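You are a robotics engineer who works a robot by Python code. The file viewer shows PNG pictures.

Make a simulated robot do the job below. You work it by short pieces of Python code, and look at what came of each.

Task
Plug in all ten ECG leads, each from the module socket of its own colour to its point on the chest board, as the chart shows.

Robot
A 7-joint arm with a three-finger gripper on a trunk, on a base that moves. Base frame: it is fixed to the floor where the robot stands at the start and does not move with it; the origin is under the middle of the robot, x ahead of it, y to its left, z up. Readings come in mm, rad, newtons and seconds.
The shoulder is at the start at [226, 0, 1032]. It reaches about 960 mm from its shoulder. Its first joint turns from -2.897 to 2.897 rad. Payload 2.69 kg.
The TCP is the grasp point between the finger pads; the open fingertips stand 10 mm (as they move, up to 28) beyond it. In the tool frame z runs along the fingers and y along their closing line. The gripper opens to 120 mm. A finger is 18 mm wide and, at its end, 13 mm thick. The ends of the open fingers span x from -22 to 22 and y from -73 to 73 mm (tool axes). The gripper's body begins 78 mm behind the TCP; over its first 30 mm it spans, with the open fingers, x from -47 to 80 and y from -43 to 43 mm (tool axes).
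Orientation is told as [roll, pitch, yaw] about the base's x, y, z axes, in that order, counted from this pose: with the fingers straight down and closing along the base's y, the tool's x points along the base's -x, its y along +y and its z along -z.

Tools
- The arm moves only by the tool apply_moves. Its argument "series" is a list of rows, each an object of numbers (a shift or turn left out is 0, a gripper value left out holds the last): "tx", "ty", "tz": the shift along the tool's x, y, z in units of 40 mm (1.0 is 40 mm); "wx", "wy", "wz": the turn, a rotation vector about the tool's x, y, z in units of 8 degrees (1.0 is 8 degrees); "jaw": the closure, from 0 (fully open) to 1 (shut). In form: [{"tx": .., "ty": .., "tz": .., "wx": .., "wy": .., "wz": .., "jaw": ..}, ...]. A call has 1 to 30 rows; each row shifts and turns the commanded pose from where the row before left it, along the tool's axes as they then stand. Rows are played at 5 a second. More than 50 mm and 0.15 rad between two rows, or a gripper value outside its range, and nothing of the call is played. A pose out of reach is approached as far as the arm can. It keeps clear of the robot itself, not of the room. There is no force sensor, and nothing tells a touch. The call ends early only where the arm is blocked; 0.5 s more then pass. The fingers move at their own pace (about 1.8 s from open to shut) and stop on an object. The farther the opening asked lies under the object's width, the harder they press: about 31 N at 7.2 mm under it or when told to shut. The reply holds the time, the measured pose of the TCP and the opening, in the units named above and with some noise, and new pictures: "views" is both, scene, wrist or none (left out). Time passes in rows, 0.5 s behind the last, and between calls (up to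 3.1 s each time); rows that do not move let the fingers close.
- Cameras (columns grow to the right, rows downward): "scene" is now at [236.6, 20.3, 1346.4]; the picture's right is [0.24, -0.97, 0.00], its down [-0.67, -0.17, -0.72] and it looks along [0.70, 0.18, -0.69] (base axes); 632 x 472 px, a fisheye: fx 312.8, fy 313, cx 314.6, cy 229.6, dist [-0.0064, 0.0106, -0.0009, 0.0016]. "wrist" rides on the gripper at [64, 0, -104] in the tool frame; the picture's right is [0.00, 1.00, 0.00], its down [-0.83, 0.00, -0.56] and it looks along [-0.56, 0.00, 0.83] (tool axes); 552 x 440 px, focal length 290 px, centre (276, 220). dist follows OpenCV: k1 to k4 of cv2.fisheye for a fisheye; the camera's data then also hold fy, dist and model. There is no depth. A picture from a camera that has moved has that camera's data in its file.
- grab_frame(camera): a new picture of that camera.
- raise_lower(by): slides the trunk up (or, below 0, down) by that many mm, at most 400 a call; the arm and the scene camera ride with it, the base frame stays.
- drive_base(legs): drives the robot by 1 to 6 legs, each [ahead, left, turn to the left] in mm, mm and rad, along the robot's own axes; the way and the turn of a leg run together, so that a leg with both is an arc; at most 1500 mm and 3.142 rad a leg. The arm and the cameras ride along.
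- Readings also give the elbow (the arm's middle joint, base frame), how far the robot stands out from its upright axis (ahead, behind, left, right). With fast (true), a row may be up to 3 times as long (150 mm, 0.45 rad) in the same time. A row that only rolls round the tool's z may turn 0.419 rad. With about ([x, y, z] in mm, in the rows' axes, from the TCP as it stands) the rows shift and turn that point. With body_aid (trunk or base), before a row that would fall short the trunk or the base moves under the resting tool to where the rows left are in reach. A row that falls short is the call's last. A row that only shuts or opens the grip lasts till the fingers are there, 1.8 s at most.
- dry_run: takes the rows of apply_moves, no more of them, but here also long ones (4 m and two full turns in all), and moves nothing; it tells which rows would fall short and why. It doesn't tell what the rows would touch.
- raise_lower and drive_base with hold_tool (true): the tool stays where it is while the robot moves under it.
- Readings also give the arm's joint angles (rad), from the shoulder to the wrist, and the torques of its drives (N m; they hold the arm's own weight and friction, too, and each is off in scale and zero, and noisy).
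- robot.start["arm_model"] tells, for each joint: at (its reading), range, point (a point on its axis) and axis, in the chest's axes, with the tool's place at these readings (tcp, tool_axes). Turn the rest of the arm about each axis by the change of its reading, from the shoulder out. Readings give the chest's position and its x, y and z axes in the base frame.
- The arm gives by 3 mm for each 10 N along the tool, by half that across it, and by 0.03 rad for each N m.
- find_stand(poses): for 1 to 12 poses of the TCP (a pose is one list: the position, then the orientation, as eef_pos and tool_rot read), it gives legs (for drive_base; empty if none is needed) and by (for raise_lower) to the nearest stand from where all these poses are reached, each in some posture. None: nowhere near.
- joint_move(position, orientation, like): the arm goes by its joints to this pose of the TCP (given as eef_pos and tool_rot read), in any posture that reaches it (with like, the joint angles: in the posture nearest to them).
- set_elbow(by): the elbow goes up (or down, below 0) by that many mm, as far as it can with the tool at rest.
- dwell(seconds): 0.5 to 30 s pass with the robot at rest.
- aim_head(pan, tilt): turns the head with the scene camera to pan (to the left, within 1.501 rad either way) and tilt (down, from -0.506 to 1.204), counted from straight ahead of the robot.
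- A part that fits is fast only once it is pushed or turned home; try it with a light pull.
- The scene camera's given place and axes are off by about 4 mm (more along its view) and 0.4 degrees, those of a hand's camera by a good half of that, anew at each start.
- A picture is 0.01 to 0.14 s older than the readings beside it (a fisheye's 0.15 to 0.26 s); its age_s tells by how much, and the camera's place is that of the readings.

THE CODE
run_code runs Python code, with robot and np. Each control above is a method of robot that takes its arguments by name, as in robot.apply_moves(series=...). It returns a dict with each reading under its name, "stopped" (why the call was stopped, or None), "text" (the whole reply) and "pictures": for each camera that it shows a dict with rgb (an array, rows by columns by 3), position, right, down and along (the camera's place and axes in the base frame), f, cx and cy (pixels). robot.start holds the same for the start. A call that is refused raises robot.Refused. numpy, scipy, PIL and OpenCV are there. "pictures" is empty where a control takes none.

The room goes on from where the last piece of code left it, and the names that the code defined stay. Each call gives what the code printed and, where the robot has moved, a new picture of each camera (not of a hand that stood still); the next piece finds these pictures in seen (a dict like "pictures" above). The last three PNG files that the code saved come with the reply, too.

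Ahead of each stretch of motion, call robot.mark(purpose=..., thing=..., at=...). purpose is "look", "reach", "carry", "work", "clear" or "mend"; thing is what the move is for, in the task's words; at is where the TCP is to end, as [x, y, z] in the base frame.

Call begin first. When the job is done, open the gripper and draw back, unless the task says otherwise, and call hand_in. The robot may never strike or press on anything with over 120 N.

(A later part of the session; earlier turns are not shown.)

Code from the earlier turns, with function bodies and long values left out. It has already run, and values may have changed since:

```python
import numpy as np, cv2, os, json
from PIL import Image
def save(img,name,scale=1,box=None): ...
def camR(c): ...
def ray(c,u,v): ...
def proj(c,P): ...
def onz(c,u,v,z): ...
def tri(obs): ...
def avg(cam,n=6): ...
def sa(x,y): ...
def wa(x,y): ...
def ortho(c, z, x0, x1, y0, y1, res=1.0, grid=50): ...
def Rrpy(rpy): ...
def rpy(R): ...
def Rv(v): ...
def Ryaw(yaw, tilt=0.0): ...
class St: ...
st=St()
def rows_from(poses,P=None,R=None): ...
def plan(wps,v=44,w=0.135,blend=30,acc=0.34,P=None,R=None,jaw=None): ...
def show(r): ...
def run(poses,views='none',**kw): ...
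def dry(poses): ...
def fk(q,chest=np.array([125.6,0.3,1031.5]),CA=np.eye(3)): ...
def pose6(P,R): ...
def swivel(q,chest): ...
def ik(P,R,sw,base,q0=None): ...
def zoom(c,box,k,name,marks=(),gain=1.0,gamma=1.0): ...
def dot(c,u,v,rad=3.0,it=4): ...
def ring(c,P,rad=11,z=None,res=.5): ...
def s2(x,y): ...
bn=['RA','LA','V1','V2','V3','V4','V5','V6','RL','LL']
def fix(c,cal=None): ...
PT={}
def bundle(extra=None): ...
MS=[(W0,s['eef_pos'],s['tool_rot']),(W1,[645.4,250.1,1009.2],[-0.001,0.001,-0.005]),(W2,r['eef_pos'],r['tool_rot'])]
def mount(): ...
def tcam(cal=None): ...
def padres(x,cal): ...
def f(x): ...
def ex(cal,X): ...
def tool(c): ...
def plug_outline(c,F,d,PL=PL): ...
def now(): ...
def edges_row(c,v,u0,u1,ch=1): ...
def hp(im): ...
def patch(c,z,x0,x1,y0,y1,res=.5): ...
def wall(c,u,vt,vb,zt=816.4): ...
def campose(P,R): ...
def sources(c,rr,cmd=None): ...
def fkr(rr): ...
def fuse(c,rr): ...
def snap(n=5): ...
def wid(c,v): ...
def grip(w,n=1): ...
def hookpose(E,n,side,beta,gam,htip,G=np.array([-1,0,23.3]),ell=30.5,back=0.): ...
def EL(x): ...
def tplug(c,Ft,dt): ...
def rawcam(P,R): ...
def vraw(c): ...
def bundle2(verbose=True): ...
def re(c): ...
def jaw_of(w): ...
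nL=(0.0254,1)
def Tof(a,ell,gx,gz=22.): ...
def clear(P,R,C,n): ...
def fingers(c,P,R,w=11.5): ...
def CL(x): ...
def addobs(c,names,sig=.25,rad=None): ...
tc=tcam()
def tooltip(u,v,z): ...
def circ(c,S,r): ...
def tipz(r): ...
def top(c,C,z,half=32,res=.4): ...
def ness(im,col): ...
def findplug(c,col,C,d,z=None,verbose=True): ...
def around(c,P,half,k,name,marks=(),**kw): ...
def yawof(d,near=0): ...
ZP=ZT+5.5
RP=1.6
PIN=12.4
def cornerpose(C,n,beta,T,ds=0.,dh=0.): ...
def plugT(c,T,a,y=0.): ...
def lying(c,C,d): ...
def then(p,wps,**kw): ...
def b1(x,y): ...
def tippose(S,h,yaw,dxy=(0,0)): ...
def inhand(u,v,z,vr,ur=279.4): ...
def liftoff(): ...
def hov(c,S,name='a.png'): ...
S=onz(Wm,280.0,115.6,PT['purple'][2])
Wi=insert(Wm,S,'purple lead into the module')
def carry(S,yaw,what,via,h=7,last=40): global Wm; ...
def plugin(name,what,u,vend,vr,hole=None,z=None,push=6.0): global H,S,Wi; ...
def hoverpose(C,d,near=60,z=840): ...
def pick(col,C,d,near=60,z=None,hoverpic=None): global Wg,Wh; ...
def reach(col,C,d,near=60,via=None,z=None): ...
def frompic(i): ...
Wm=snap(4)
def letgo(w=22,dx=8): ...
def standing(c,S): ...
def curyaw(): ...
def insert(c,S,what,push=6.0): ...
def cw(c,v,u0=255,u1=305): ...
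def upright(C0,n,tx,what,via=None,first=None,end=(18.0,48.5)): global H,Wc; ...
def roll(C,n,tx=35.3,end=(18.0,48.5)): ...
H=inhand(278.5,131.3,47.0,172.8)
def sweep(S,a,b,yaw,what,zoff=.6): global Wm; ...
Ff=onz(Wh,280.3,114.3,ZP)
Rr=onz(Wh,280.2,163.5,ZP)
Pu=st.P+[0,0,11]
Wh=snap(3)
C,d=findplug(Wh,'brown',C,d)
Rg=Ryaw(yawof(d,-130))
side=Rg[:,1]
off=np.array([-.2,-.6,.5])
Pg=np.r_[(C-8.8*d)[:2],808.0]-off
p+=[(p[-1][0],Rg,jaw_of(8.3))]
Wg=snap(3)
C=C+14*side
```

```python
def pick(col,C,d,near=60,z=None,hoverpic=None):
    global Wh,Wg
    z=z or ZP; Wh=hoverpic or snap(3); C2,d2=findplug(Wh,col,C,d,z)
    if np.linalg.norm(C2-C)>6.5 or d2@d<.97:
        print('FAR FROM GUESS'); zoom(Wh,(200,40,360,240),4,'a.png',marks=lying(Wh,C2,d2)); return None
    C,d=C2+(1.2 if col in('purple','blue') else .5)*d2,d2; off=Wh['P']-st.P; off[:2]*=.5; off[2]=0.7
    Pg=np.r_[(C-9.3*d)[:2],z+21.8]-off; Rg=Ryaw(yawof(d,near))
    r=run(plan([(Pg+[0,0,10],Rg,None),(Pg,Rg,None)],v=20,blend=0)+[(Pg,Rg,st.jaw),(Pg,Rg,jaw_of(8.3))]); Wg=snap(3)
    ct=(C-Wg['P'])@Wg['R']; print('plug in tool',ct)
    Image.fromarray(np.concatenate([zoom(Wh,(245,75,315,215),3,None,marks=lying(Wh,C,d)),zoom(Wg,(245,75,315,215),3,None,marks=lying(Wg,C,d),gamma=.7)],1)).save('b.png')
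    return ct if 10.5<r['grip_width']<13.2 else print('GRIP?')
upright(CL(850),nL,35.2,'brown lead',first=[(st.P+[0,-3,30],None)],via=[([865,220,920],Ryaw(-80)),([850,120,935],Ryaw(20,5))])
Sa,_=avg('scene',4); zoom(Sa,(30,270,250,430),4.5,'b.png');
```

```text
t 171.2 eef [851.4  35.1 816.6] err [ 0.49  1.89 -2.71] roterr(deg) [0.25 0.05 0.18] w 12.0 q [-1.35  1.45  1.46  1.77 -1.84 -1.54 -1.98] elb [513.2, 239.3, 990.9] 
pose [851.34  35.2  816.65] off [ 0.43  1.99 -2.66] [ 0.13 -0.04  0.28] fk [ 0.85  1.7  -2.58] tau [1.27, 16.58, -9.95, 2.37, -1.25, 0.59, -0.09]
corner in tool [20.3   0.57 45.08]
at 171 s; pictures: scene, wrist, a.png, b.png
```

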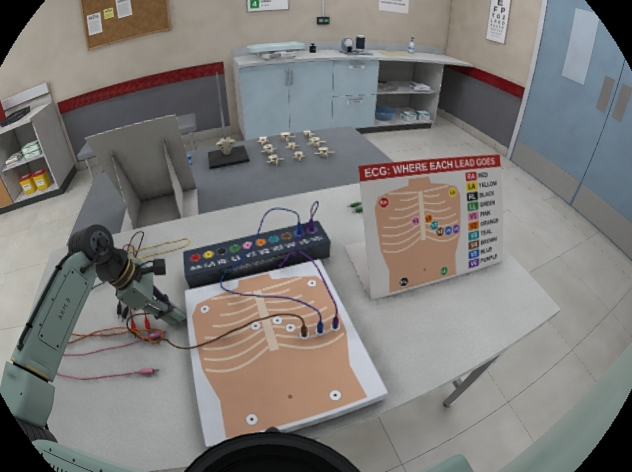

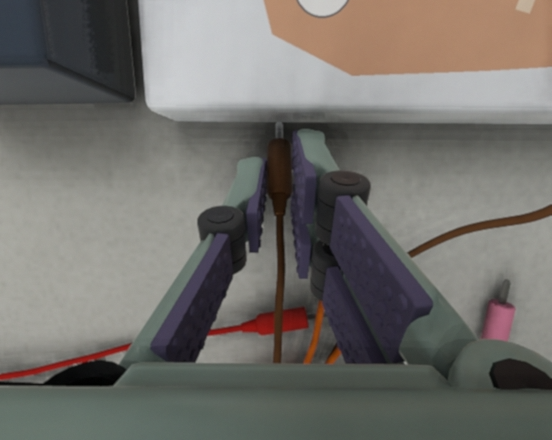

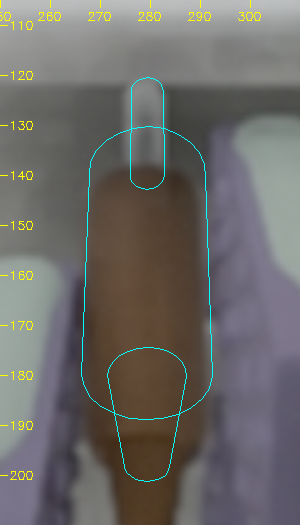

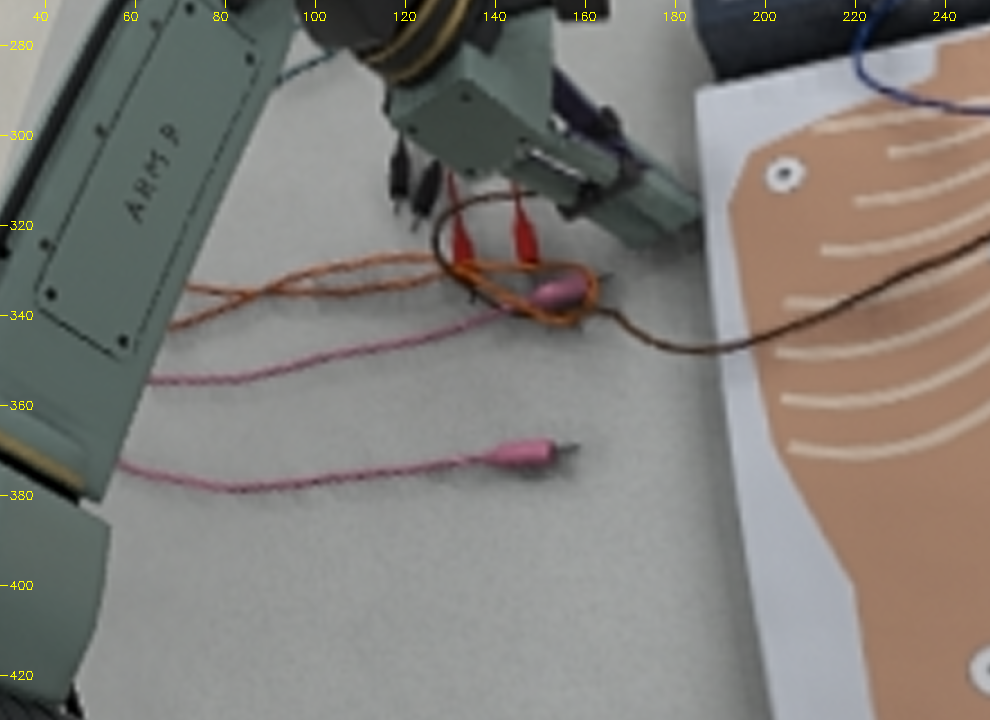

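```python
print(inhand(279,123.5,44.8,193))
C0=CL(850); off=np.array([0.4,1.0,-2.9])
CP=[cornerpose(C0,nL,b,T,-0.8,-0.5) for T,b in[((17.5,46.8),-25.5),((14.3,48.2),-28)]]
print([clear(P_,R_,C0,nL) for P_,R_ in CP])
r=run(plan([(P_-off,R_) for P_,R_ in CP],v=4,w=.06,blend=0)); Wc=snap(3); Tm=(C0+[0,RP,RP]-Wc['P'])@Wc['R']; print(Tm)
zoom(Wc,(250,105,310,210),6,'a.png',gamma=0.6);
```

```text
{'T': array([19.93, -0.18, 44.8 ]), 'a': np.float64(39.2)}
[[(5.0, 20.5), (44.8, 1.5)], [(3.7, 23.0), (42.6, 2.3)]]
t 172.2 eef [850.9  32.6 818.1] err [ 0.38  0.16 -3.14] roterr(deg) [ 0.44 -0.01  0.32] w 12.0 q [-1.36  1.41  1.45  1.75 -1.89 -1.55 -1.94] elb [505.8, 239.1, 975.5] 
pose [850.62  33.42 818.09] off [ 0.1   0.98 -3.16] [ 0.34 -0.03  0.22] fk [-0.04  0.77 -3.34] tau [1.0, 17.4, -10.87, 2.28, -1.24, 0.89, -0.12]
[14.21 -0.11 47.06]
at 172 s; pictures: scene, wrist, a.png
```

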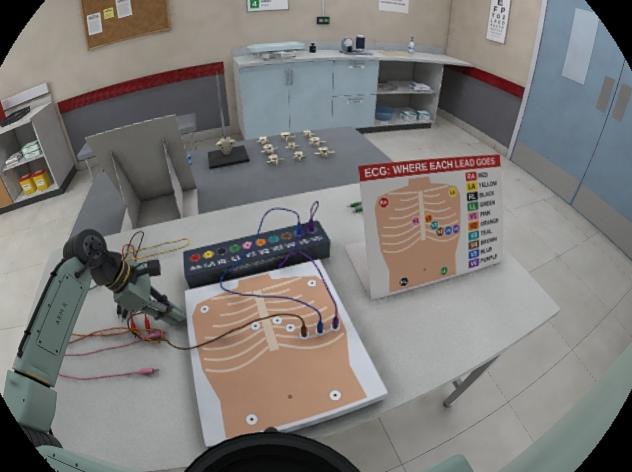

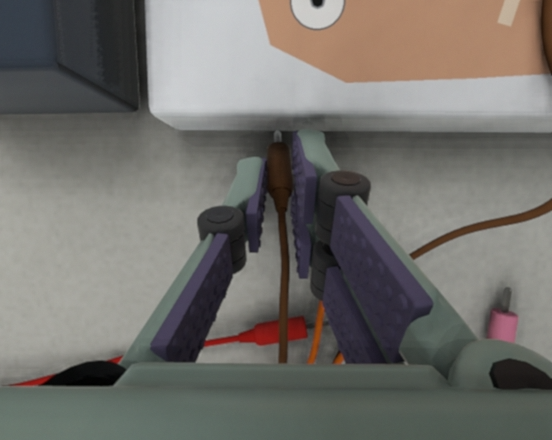

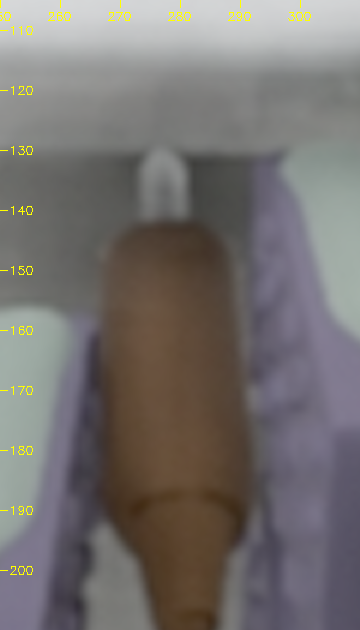

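```python
def inhand(u,v,z,vr,ur=None):
    T=tooltip(u,v,z); best=None
    for a in np.arange(0,45,.1):
        d=np.array([np.sin(np.radians(a)),0,np.cos(np.radians(a))]); n=np.array([d[2],0,-d[0]])
        e=abs(proj(tc,T-38.6*d+4.0*n)[1]-vr)
        if best is None or e<best[0]: best=(e,a,d)
    fy=0. if ur is None else (T[1]-tooltip(ur,vr+5,(T-38.6*best[2])[2])[1])/38.6
    return dict(T=T,a=best[1],fy=fy)
def Rins(yaw):
    a=np.radians(H['a']); d0=np.array([np.sin(a),0,np.cos(a)]); return Ryaw(yaw,H['a'])@Rv(np.cross([0,1,0],d0)*H.get('fy',0))
def tippose(S,h,yaw,dxy=(0,0)):
    R=Rins(yaw); return np.array(S,float)+[dxy[0],dxy[1],h+RP]-R@H['T'],R
def insert(c,S,what,push=6.5):
    e=c['P']+c['R']@H['T']-S; bias=c['P']-fkr(c['rd'])[0]; oz=c['P'][2]-st.P[2]; print('tip err',e)
    tip=lambda r:fkr(r)[0]+bias+fkr(r)[1]@H['T']-S
    Rn=Rins(curyaw()); Pz=st.P-e+(st.R-Rn)@H['T']
    robot.mark(purpose='work',thing=what,at=[float(v) for v in Pz-[0,0,PIN]])
    r=run(plan([(Pz+[0,0,3.8],Rn),(Pz+[0,0,-5.5],None)],v=5,blend=0,acc=.6)); t=tip(r); print('  first push: tip',t)
    if t[2]>-0.8: print('NOT IN'); w=snap(3); hov(w,S); return None
    r=run(plan([(Pz+[0,0,-PIN-push],None)],v=5,acc=.6)); t1=tip(r); zc=fkr(r)[0][2]+bias[2]; print('  pressed: tip',t1,'force ~',round((zc-st.P[2]-oz)*3.3,1))
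    r=run(plan([([st.P[0],st.P[1],zc-oz+1.2],None)],v=6,acc=.6)); t2=tip(r); print('  pulled: tip',t2)
    w=snap(3); Image.fromarray(np.concatenate([zoom(w,(245,110,315,195),5,None,gamma=.7,marks=[circ(w,S,5.5)]),zoom(w,(245,110,315,195),5,None,gamma=.7)],1)).save('a.png'); return w
def plugin(name,what,u,vend,vr,ur=None,hole=None,z=None,push=6.5):
    global H,S,Wi
    H=inhand(u,vend+3.1,z or H['T'][2],vr,ur); print(H)
    if hole is None:
        uv=proj(Wm,PT[name]); rr=6 if name in bn else 4.2
        hole=dot(Wm,*dot(Wm,*uv,rr+1),rr); print('hole',np.round(hole,2))
    S=onz(Wm,*hole,PT[name][2]); print('S',S,S-PT[name])
    Wi=insert(Wm,S,what,push); return Wi
st.P=st.P+[0,0,-3.6]
H=inhand(277.2,133.3,47.5,186.8,280.4); print(H)
a_=np.radians(H['a']); print(Rins(90)@np.array([np.sin(a_),H['fy'],np.cos(a_)]))
carry(PT['brown'],100,'brown lead',[([855,45,930],Ryaw(88,-15)),([880,-20,1020],Ryaw(92,5)),([965,-220,990],Ryaw(100,20))],h=9)
Sa,_=avg('scene',4); zoom(Sa,(30,190,350,430),3.2,'b.png');
```

```text
{'T': array([14.22, -1.06, 47.5 ]), 'a': np.float64(23.200000000000003), 'fy': np.float64(-0.04114286482244851)}
[-0.  0. -1.]
t 176.8 eef [ 974.9 -279.4  904.4] err [0.46 0.02 2.32] roterr(deg) [-0.06 -0.16  0.24] w 12.0 q [-0.09  1.84  1.79  1.01 -1.75 -1.91 -2.61] elb [742.7, -110.8, 1120.9] 
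pose [ 974.89 -279.24  903.9 ] off [0.44 0.18 1.82] [-0.07 -0.12  0.22] fk [1.07 0.3  1.02] tau [-0.04, 25.89, -8.18, -2.51, 0.25, -0.61, -0.11]
socket px [277.4  117.61]
at 177 s; pictures: scene, wrist, a.png, b.png
```

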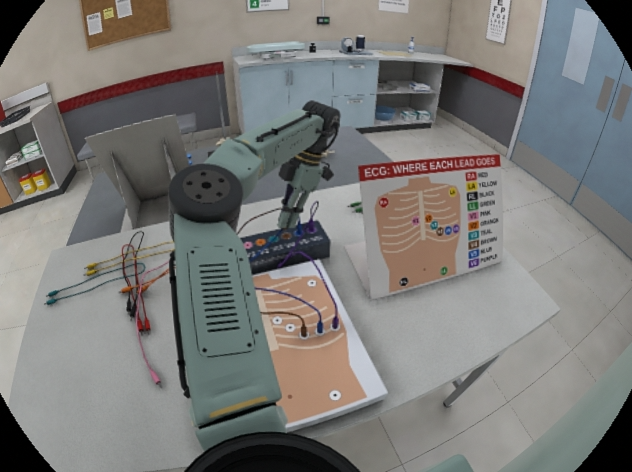

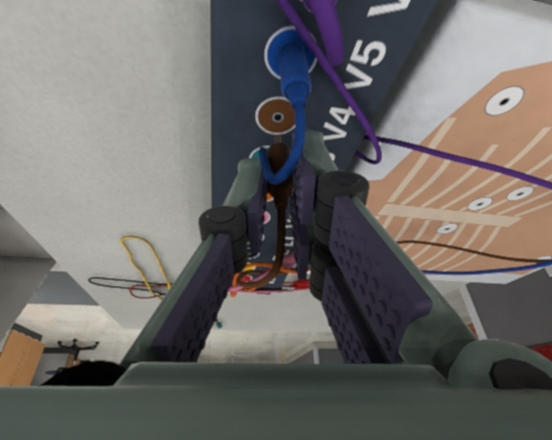

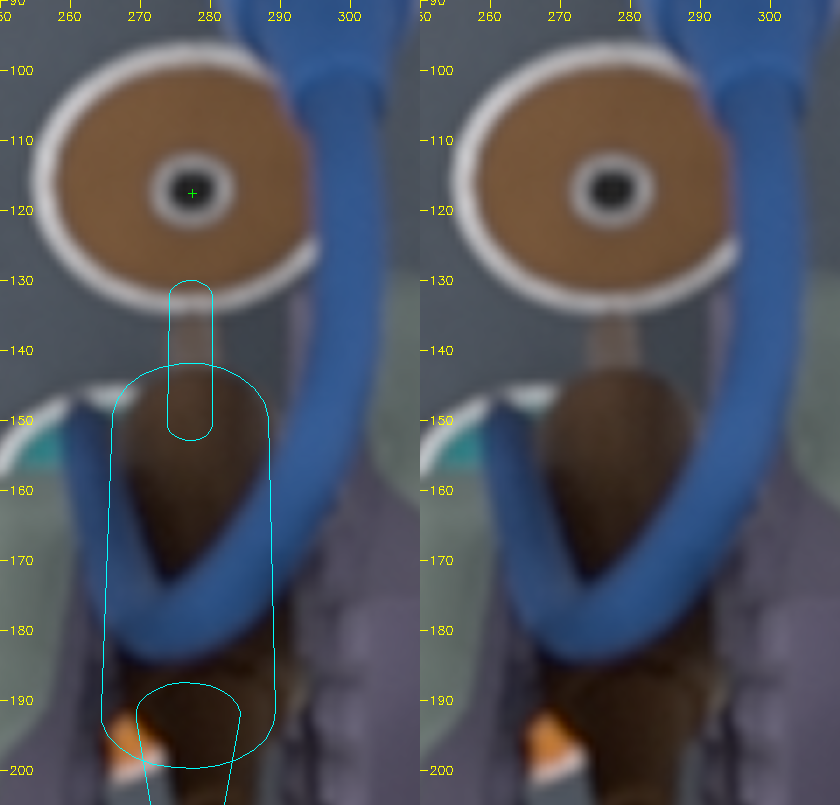

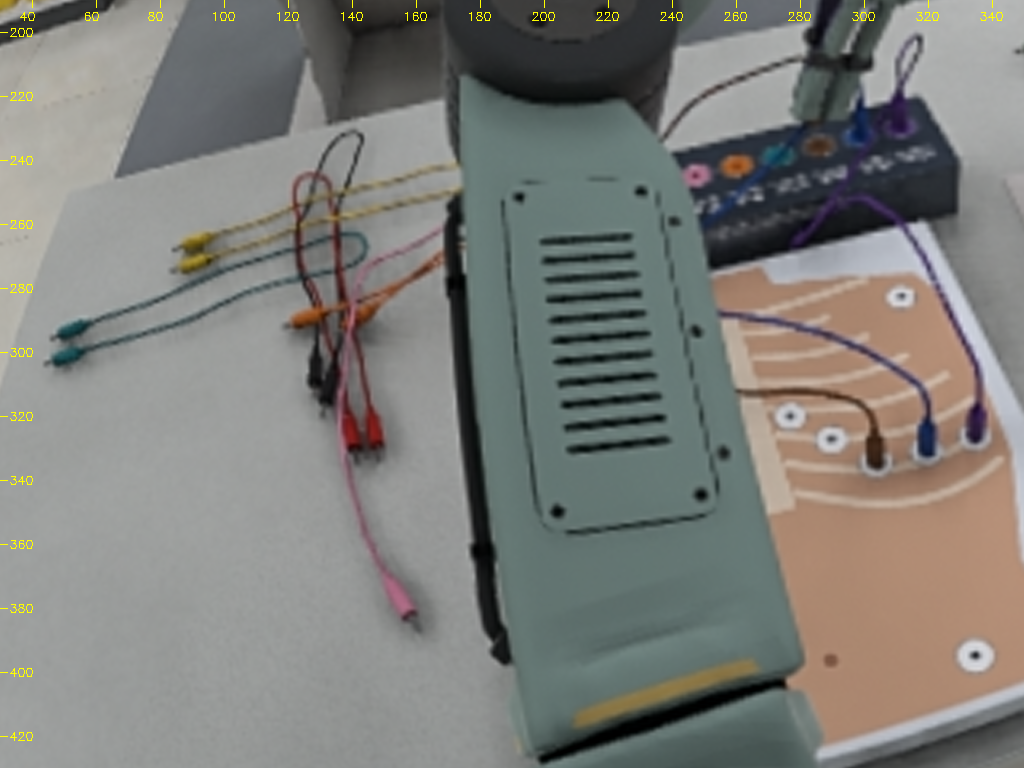

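```python
plugin('brown','brown lead into the module',277.4,130.8,186.0,ur=280.0,z=47.5);
```

```text
{'T': array([13.91, -0.95, 47.5 ]), 'a': np.float64(21.900000000000002), 'fy': np.float64(-0.03369449420562453)}
hole [277.39 117.19]
S [ 972.56 -274.3   842.21] [ 0.05 -0.26  0.  ]
tip err [ 0.32  0.64 12.54]
t 178.6 eef [ 974.5 -278.3  893.9] err [0.93 0.73 9.73] roterr(deg) [ 0.2  -0.15  0.11] w 12.0 q [-0.11  1.83  1.78  1.05 -1.74 -1.88 -2.63] elb [750.4, -102.2, 1117.1] 
  first push: tip [-1.31  0.07  2.65]
NOT IN
pose [ 973.49 -278.66  893.32] off [-0.08  0.36  9.15] [ 0.24 -0.16  0.09] fk [-0.29  0.09  9.15] tau [0.41, 17.89, -6.06, -1.71, -0.11, 0.37, -0.15]
socket px [276.56 130.7 ]
at 179 s; pictures: scene, wrist, a.png
```

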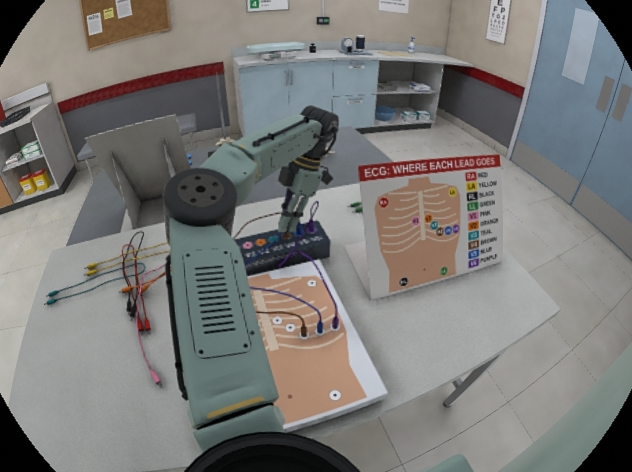

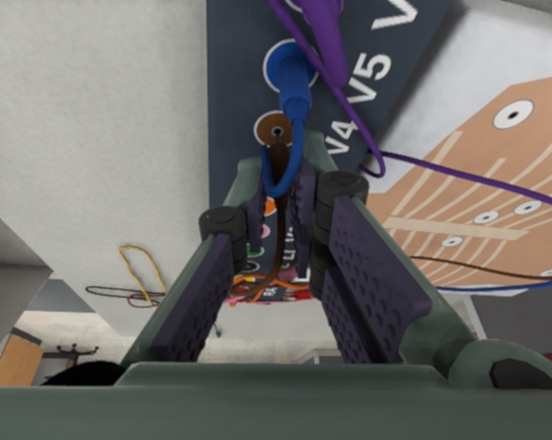

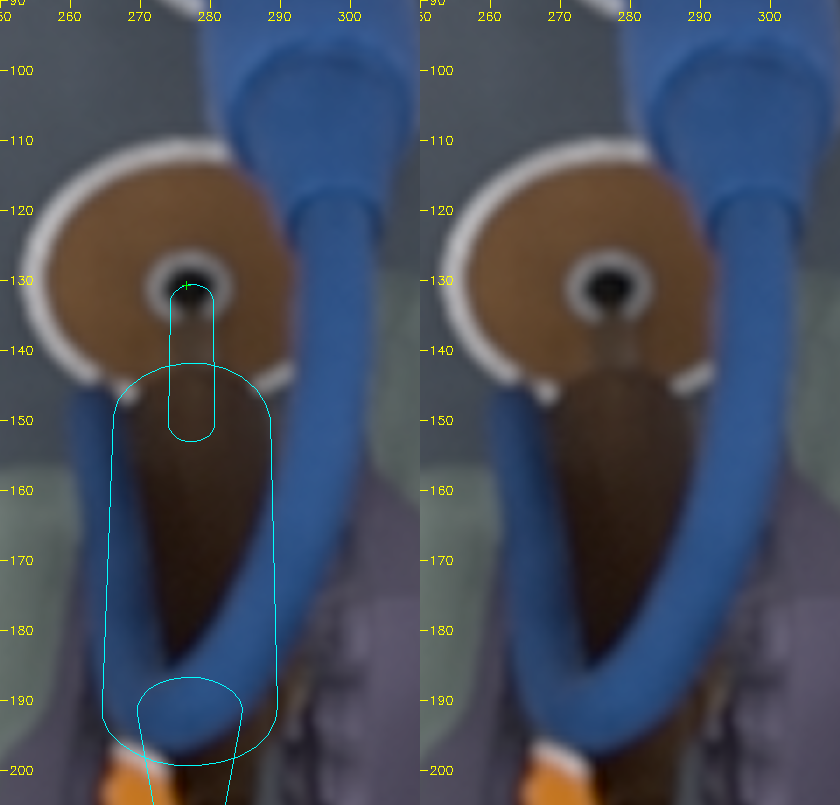

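```python
Wn=frompic(len(MS)-1); Wn['rd']=st.last
Tw=onz(Wn,277.6,136.7,PT['brown'][2]+1.5); Tt=(Tw-Wn['P'])@Wn['R']; S=onz(Wn,277.1,130.9,PT['brown'][2]); print(Tt,Tw-S)
H=inhand(277.6,136.7,Tt[2],186.0,280.0); print(H)
robot.mark(purpose='mend',thing='brown lead into the module',at=[float(v) for v in st.P])
Rn=Rins(curyaw()); Pu=st.P+[0,0,11.5]; Pu2=Pu+(S-Tw)*[1,1,0]+(st.R-Rn)@H['T']
r=run([(st.P+[0,0,6],st.R,1.),(Pu,st.R,1.),(Pu2,Rn,1.)]); Wm=snap(4); hov(Wm,PT['brown'])
```

```text
[12.1  -0.84 48.62] [-0.66  2.42  1.5 ]
{'T': array([12.1 , -0.84, 48.62]), 'a': np.float64(19.8), 'fy': np.float64(-0.03100755362930703)}
t 179.7 eef [ 973.8 -279.7  899.1] err [ 0.   -0.02  3.21] roterr(deg) [ 0.29 -0.17  0.03] w 12.0 q [-0.14  1.83  1.75  1.08 -1.75 -1.87 -2.64] elb [748.0, -88.2, 1116.9] 
pose [ 972.89 -279.7   898.  ] off [-0.91 -0.03  2.11] [ 0.22 -0.14  0.01] fk [-0.81 -0.62  1.47] tau [0.34, 24.65, -9.1, -2.32, 0.07, -0.6, -0.09]
socket px [275.15 130.21]
at 180 s; pictures: scene, wrist, a.png
```

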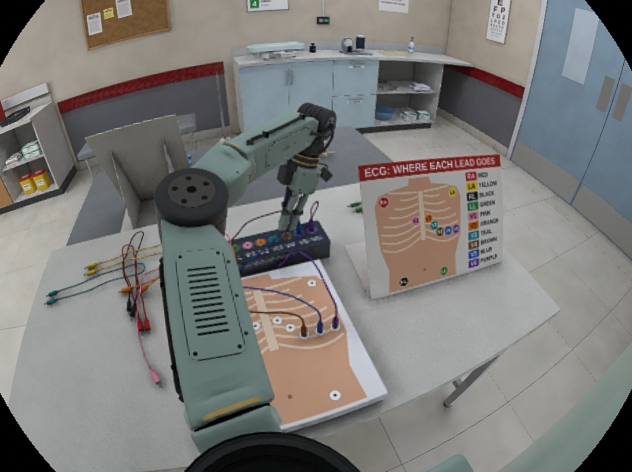

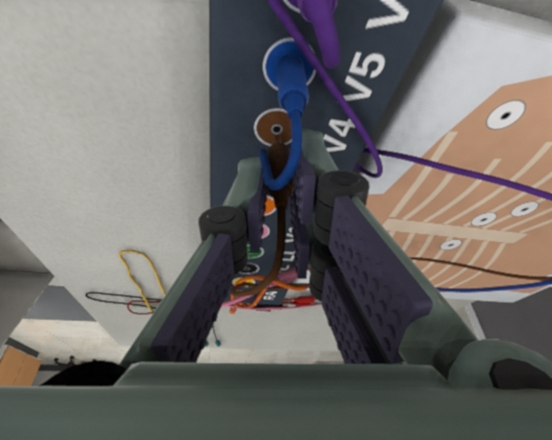

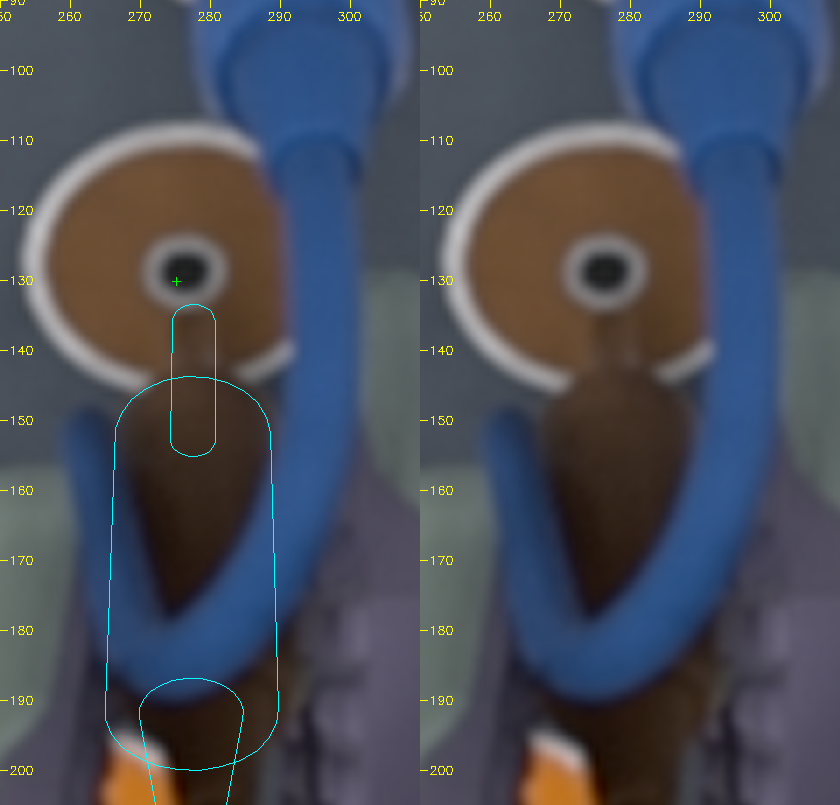

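```python
plugin('brown','brown lead into the module',277.9,133.1,186.0,ur=280.0,z=48.3);
```

```text
{'T': array([12.46, -0.69, 48.3 ]), 'a': np.float64(20.1), 'fy': np.float64(-0.026941509852464757)}
hole [276.42 128.87]
S [ 971.99 -274.98  842.21] [-0.52 -0.94  0.  ]
tip err [-0.62 -0.12  6.13]
t 181.3 eef [ 973.9 -278.9  889.3] err [-0.37  0.95  5.06] roterr(deg) [-0.04  0.01  0.04] w 12.0 q [-0.14  1.82  1.75  1.08 -1.73 -1.85 -2.65] elb [751.1, -91.3, 1110.5] 
  first push: tip [ 0.47 -0.45 -2.23]
t 182.4 eef [ 973.6 -280.7  881.1] err [-0.67 -0.85 10.26] roterr(deg) [-0.05  0.06  0.11] w 12.0 q [-0.13  1.8   1.75  1.08 -1.72 -1.85 -2.65] elb [751.9, -90.4, 1106.6] 
  pressed: tip [  0.5    1.17 -11.88] force ~ 23.2
t 183.2 eef [ 973.8 -280.6  881.1] err [-0.47 -0.75  2.03] roterr(deg) [-0.1   0.38  0.12] w 12.0 q [-0.13  1.81  1.77  1.08 -1.74 -1.84 -2.65] elb [750.6, -92.4, 1114.6] 
  pulled: tip [ 0.7   1.24 -9.86]
pose [ 973.92 -279.19  881.22] off [-0.34  0.66  2.15] [-0.14  0.28  0.07] fk [0.22 0.93 2.29] tau [0.03, 26.71, -9.82, -2.46, 0.54, 0.14, -0.1]
at 183 s; pictures: scene, wrist, a.png
```

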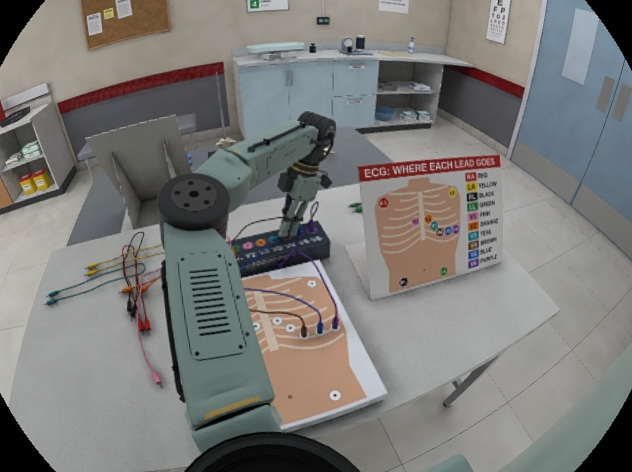

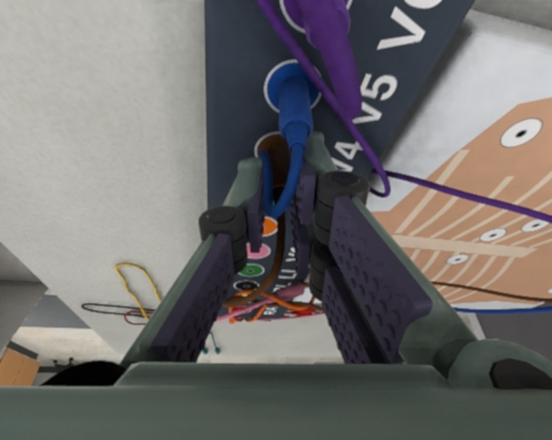

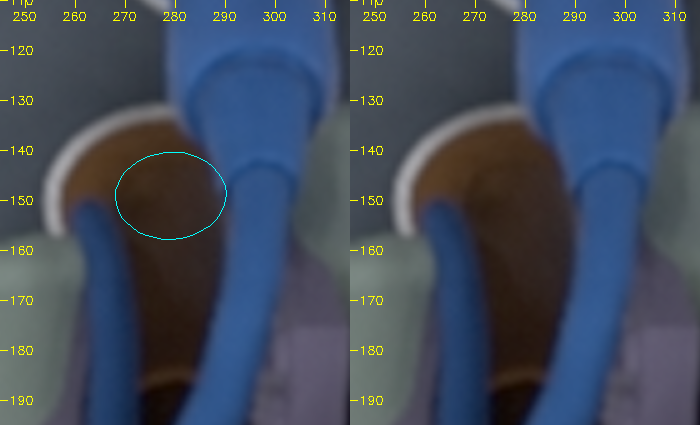

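```python
c,_=avg('wrist',16)
Image.fromarray(np.concatenate([zoom(c,(250,122,300,196),10,None,gain=2.6,gamma=.8),zoom(Wm,(250,122,300,196),10,None,gain=2.6,gamma=.8)],1)).save('a.png')
print(np.round(c['rgb'][127:150,275:279,0].mean(1))); print(np.round(Wm['rgb'][127:150,275:279,0].mean(1)))
```

```text
[23. 22. 22. 29. 54. 76. 75. 56. 41. 39. 39. 38. 36. 35. 35. 32. 30. 30. 30. 30. 29. 28. 27.]
[24. 13. 14. 16. 34. 67. 86. 70. 49. 46. 47. 48. 49. 50. 51. 49. 46. 44. 44. 44. 43. 41. 38.]
at 183 s; pictures: a.png
```

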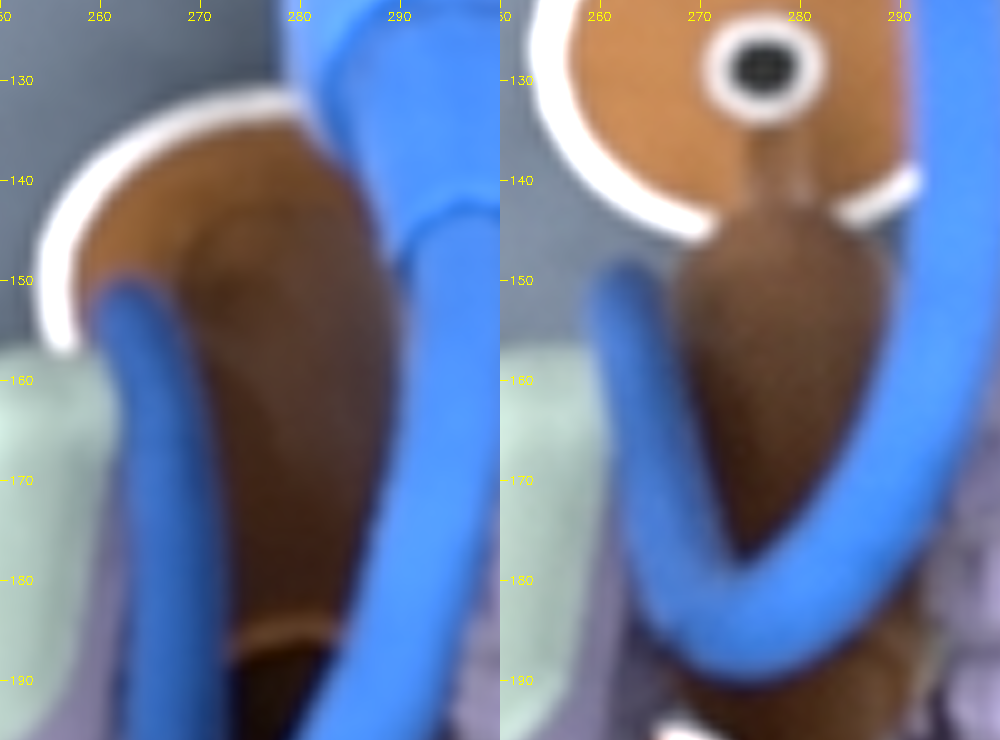

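```python
robot.mark(purpose='clear',thing='brown lead',at=[975,-300,945])
up=letgo(dx=0)
p=plan([(up,None),([965,-230,1020],Ryaw(95,12),jaw_of(17)),([930,10,1020],Ryaw(60,0))])
dry(p); robot.mark(purpose='reach',thing='orange lead',at=[930,10,1020]); r=run(p); Wa=snap(4); Sa,_=avg('scene',8); sa_=fix(Sa)
save(Wa['rgb'],'a.png',2.2); zoom(Sa,(110,190,350,400),5,'b.png');
```

```text
t 184.1 eef [ 974.4 -278.6  881.9] err [0.13 1.25 4.13] roterr(deg) [ 0.19 -0.33 -0.1 ] w 20.6 q [-0.14  1.81  1.77  1.09 -1.73 -1.84 -2.65] elb [750.4, -92.1, 1114.3] 
every row is in reach
t 186.8 eef [ 930.1   12.  1024.9] err [0.1 2.  4.9] roterr(deg) [-0.45 -0.2  -0.01] w 16.4 q [-0.98  1.88  1.32  1.43 -1.86 -1.85 -1.58] elb [618.3, 160.5, 1151.2] 
pose [ 930.38   12.11 1024.4 ] off [0.38 2.11 4.4 ] [-0.31 -0.19 -0.04] fk [0.92 1.03 4.46] tau [-0.41, 21.03, -10.31, -1.78, 0.01, -0.06, -0.08]
at 187 s; pictures: scene, wrist, a.png, b.png
```

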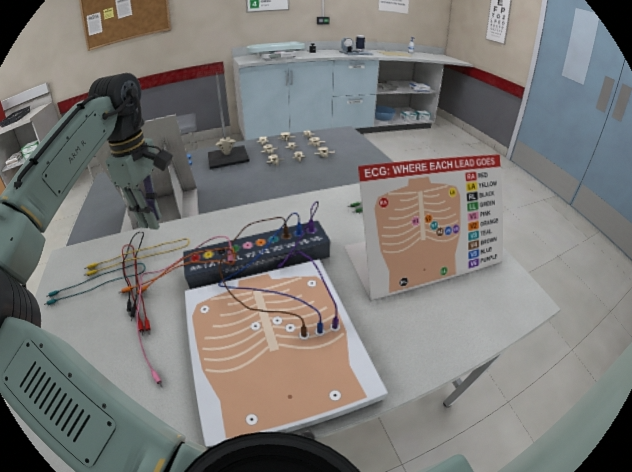

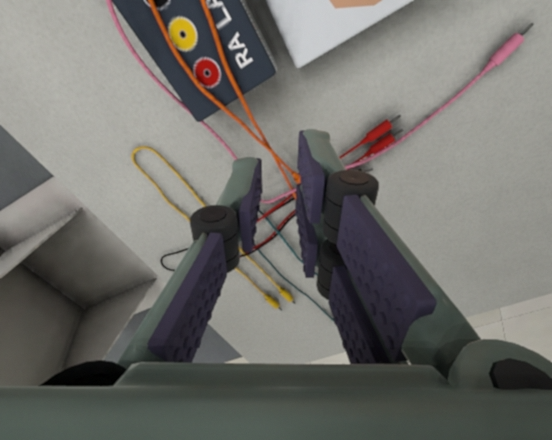

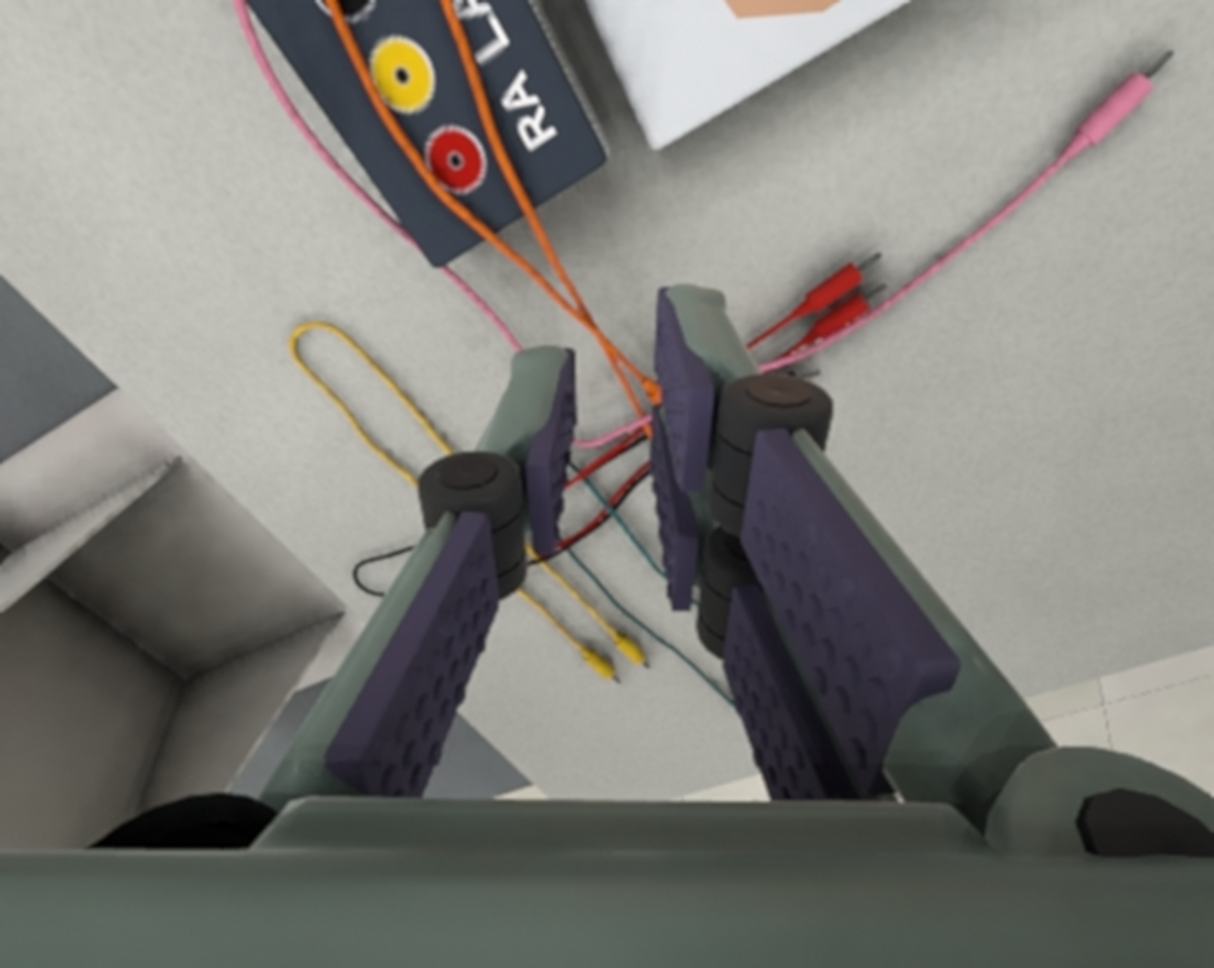

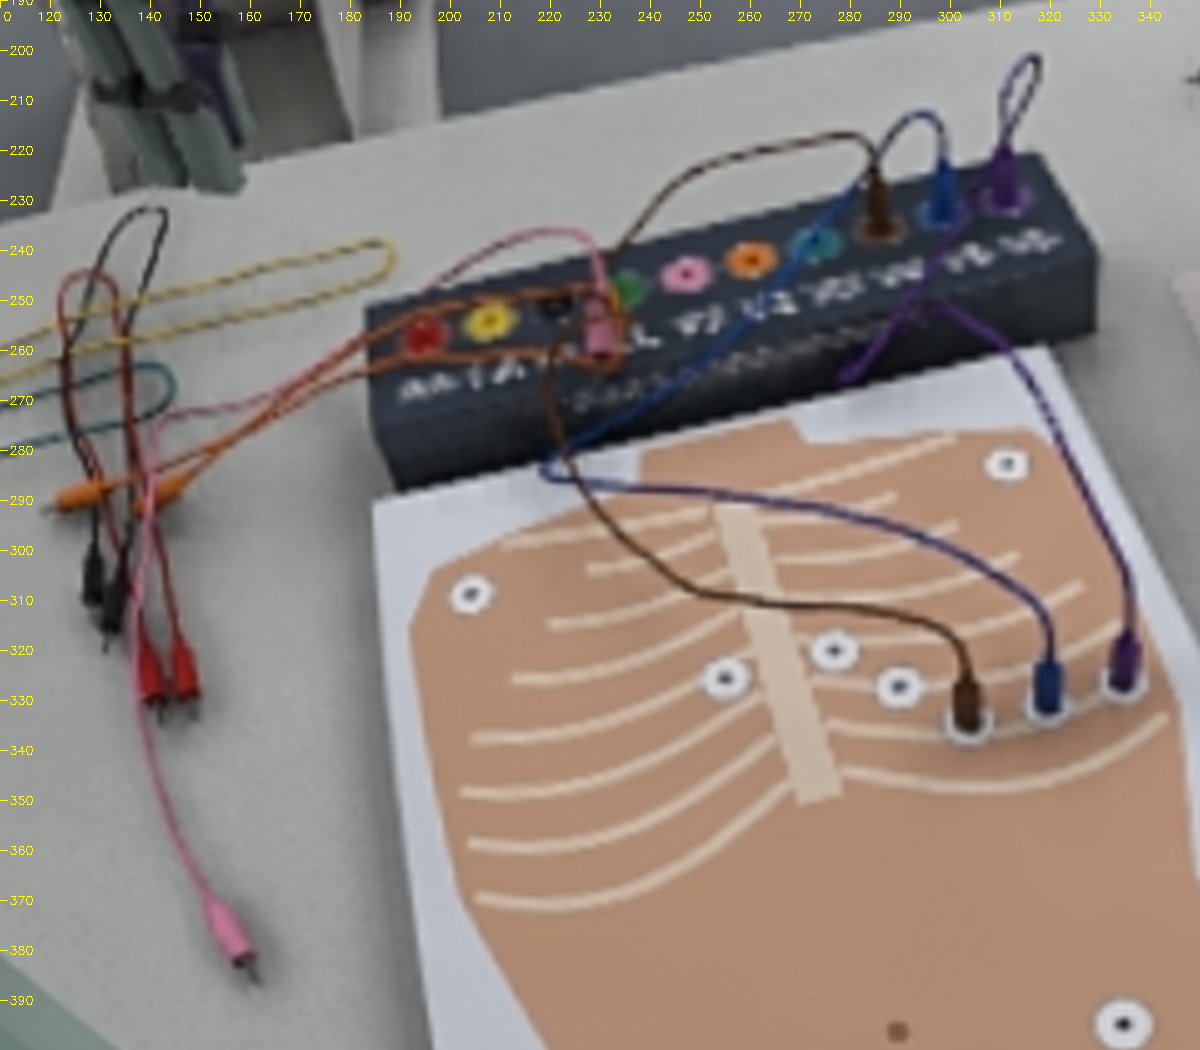

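```python
st.P=st.P+[0,1,3.6]
print(onz(sa_,229.7,257,850),onz(sa_,229.7,257,860))
robot.mark(purpose='reach',thing='pink lead',at=[955,-125,945])
r=run(plan([([955,-100,975],Ryaw(15)),([955,-122,945],Ryaw(5))])); Wa=snap(5); Sa,_=avg('scene',6); sa_=fix(Sa)
zoom(Wa,(160,20,400,230),5,'a.png',gamma=.7);
```

```text
[ 938.75 -125.95  850.  ] [ 928.18 -126.07  860.  ]
t 189.3 eef [ 956.7 -123.1  944.7] err [ 1.7 -1.1 -0.3] roterr(deg) [ 0.29 -0.03  0.16] w 16.4 q [-0.73  1.76  1.39  1.49 -1.75 -1.77 -0.89] elb [683.7, 106.6, 1105.7] 
pose [ 955.86 -122.04  944.82] off [ 0.86 -0.04 -0.18] [ 0.36 -0.16  0.22] fk [ 0.45  0.03 -0.07] tau [-1.04, 21.11, -10.9, -0.8, 0.12, 0.07, -0.07]
at 189 s; pictures: scene, wrist, a.png
```

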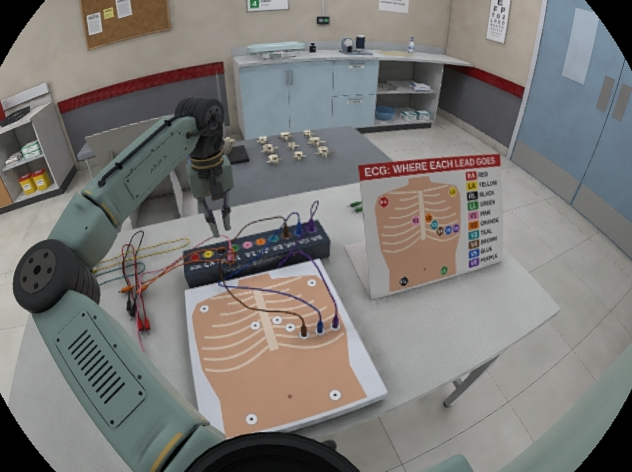

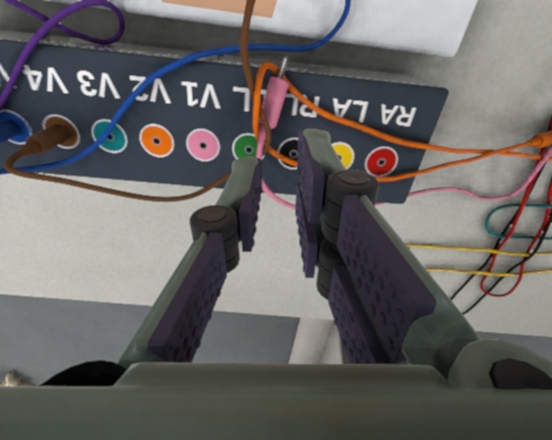

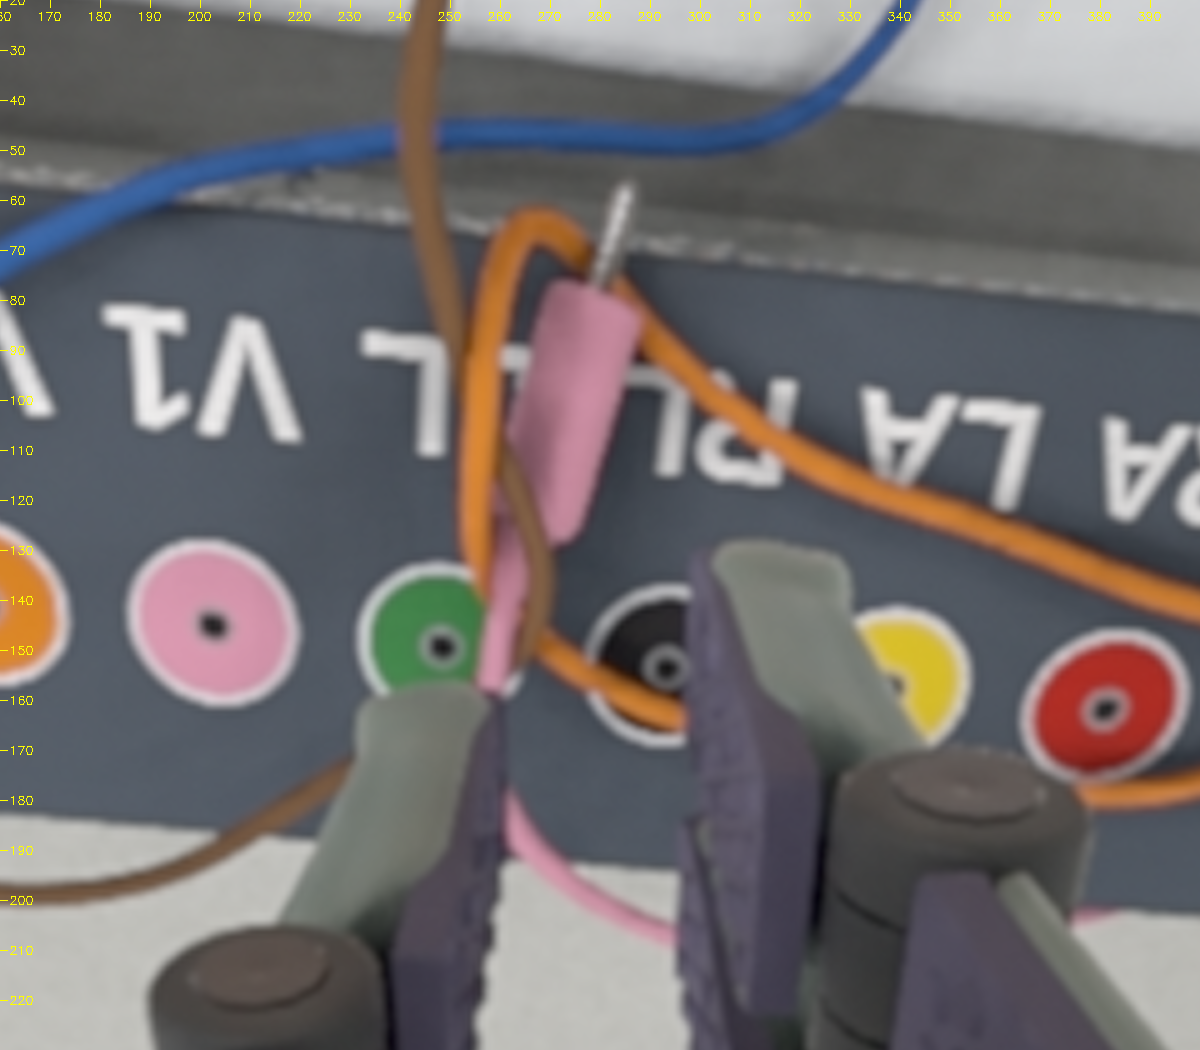

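```python
Wp=frompic(len(MS)-2)
a_,b_=onz(Wp,519,37,ZP),onz(Wp,494,60,ZP); print(a_,b_)
C,d=findplug(Wp,'pink',(a_+b_)/2,a_-b_)
ct=reach('pink',C,d,near=30,via=[([900,-70,975],Ryaw(10)),([730,70,930],Ryaw(20))])
```

```text
[702.36  84.16 786.9 ] [726.19  93.29 786.9 ]
pink centre [714.54  89.13] dir -157.0 rms 0.13
t 191.9 eef [722.6  90.8 837.6] err [ 0.88 -1.38 -2.3 ] roterr(deg) [ 0.02 -0.05  0.21] w 16.4 q [-1.66  1.59  1.46  2.23 -1.65 -1.64 -0.98] elb [408.2, 260.2, 1045.5] 
pose [723.02  91.88 837.33] off [ 1.3  -0.3  -2.57] [ 0.03 -0.06  0.21] fk [ 1.66 -0.21 -2.47] tau [0.18, 15.44, -9.9, -0.78, -0.01, 0.02, -0.11]
pink centre [714.3   89.18] dir -156.4 rms 0.11
t 193.8 eef [721.1  93.  806.6] err [-0.62  0.15 -1.4 ] roterr(deg) [-0.16 -0.07  0.07] w 12.1 q [-1.67  1.55  1.53  2.24 -1.58 -1.62 -0.99] elb [400.0, 259.0, 1026.6] 
pose [721.53  92.73 807.37] off [-0.18 -0.12 -0.63] [-0.06  0.03  0.12] fk [-0.09 -0.79 -0.35] tau [-0.45, 14.5, -9.16, 0.33, 0.06, -0.07, -0.12]
plug in tool [ 8.54 -0.33 20.47]
at 194 s; pictures: scene, wrist, b.png
```

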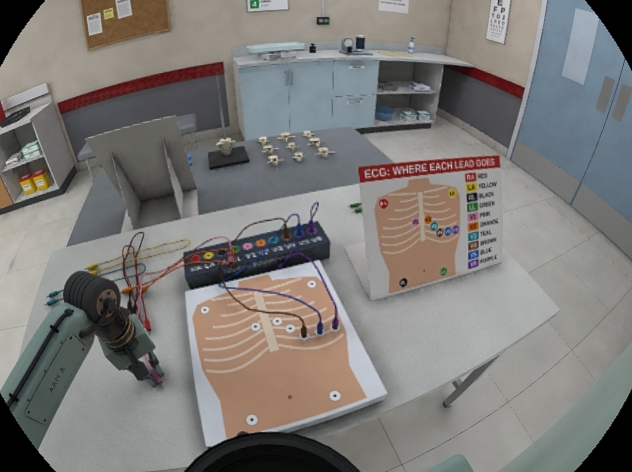

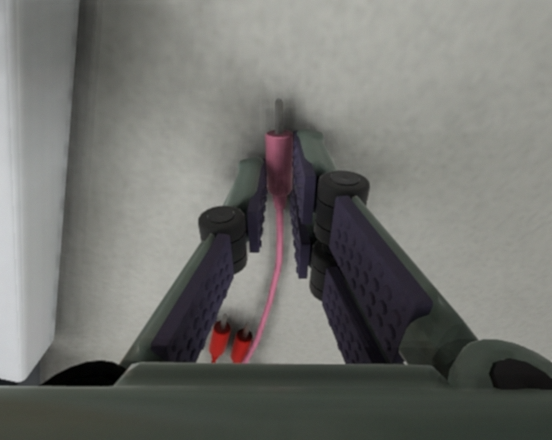

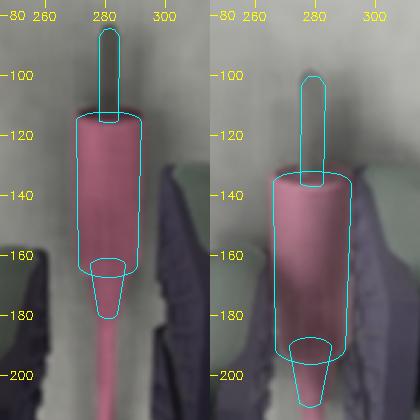

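```python
def pick(col,C,d,near=60,z=None,hoverpic=None):
    global Wh,Wg
    z=z or ZP; Wh=hoverpic or snap(3); C2,d2=findplug(Wh,col,C,d,z)
    if np.linalg.norm(C2-C)>6.5 or d2@d<.97:
        print('FAR FROM GUESS'); zoom(Wh,(200,40,360,240),4,'a.png',marks=lying(Wh,C2,d2)); return None
    C,d=C2+(1.2 if col in('purple','blue') else .8)*d2,d2; off=Wh['P']-st.P; off[:2]*=.6
    Pg=np.r_[(C-9.3*d)[:2],z+21.4]-off; Rg=Ryaw(yawof(d,near))
    r=run(plan([(Pg+[0,0,10],Rg,None),(Pg,Rg,None)],v=20,blend=0)+[(Pg,Rg,st.jaw),(Pg,Rg,jaw_of(8.3))]); Wg=snap(3)
    ct=(C-Wg['P'])@Wg['R']; print('plug in tool',ct)
    Image.fromarray(np.concatenate([zoom(Wh,(245,75,315,215),3,None,marks=lying(Wh,C,d)),zoom(Wg,(245,75,315,215),3,None,marks=lying(Wg,C,d),gamma=.7)],1)).save('b.png')
    return ct if 10.5<r['grip_width']<13.2 else print('GRIP?')
st.P=st.P+[0,0,-2.2]; CT=ct
p=plan([(st.P+[0,0,40],None),([780,180,1020],Ryaw(0)),([745,300,1080],Ryaw(-45))],v=35); dry(p)
robot.mark(purpose='mend',thing='pink lead',at=[745,300,1080]); r=run(p)
Sa,_=avg('scene',6); zoom(Sa,(20,140,340,390),3.6,'a.png');
```

```text
every row is in reach
t 197.3 eef [ 743.6  299.7 1081. ] err [-1.4 -0.3  1. ] roterr(deg) [ 0.   -0.24  0.02] w 12.1 q [-1.6   1.91  1.2   1.37 -1.85 -1.98  0.89] elb [422.0, 236.6, 1161.4]
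at 198 s; pictures: scene, wrist, a.png
```

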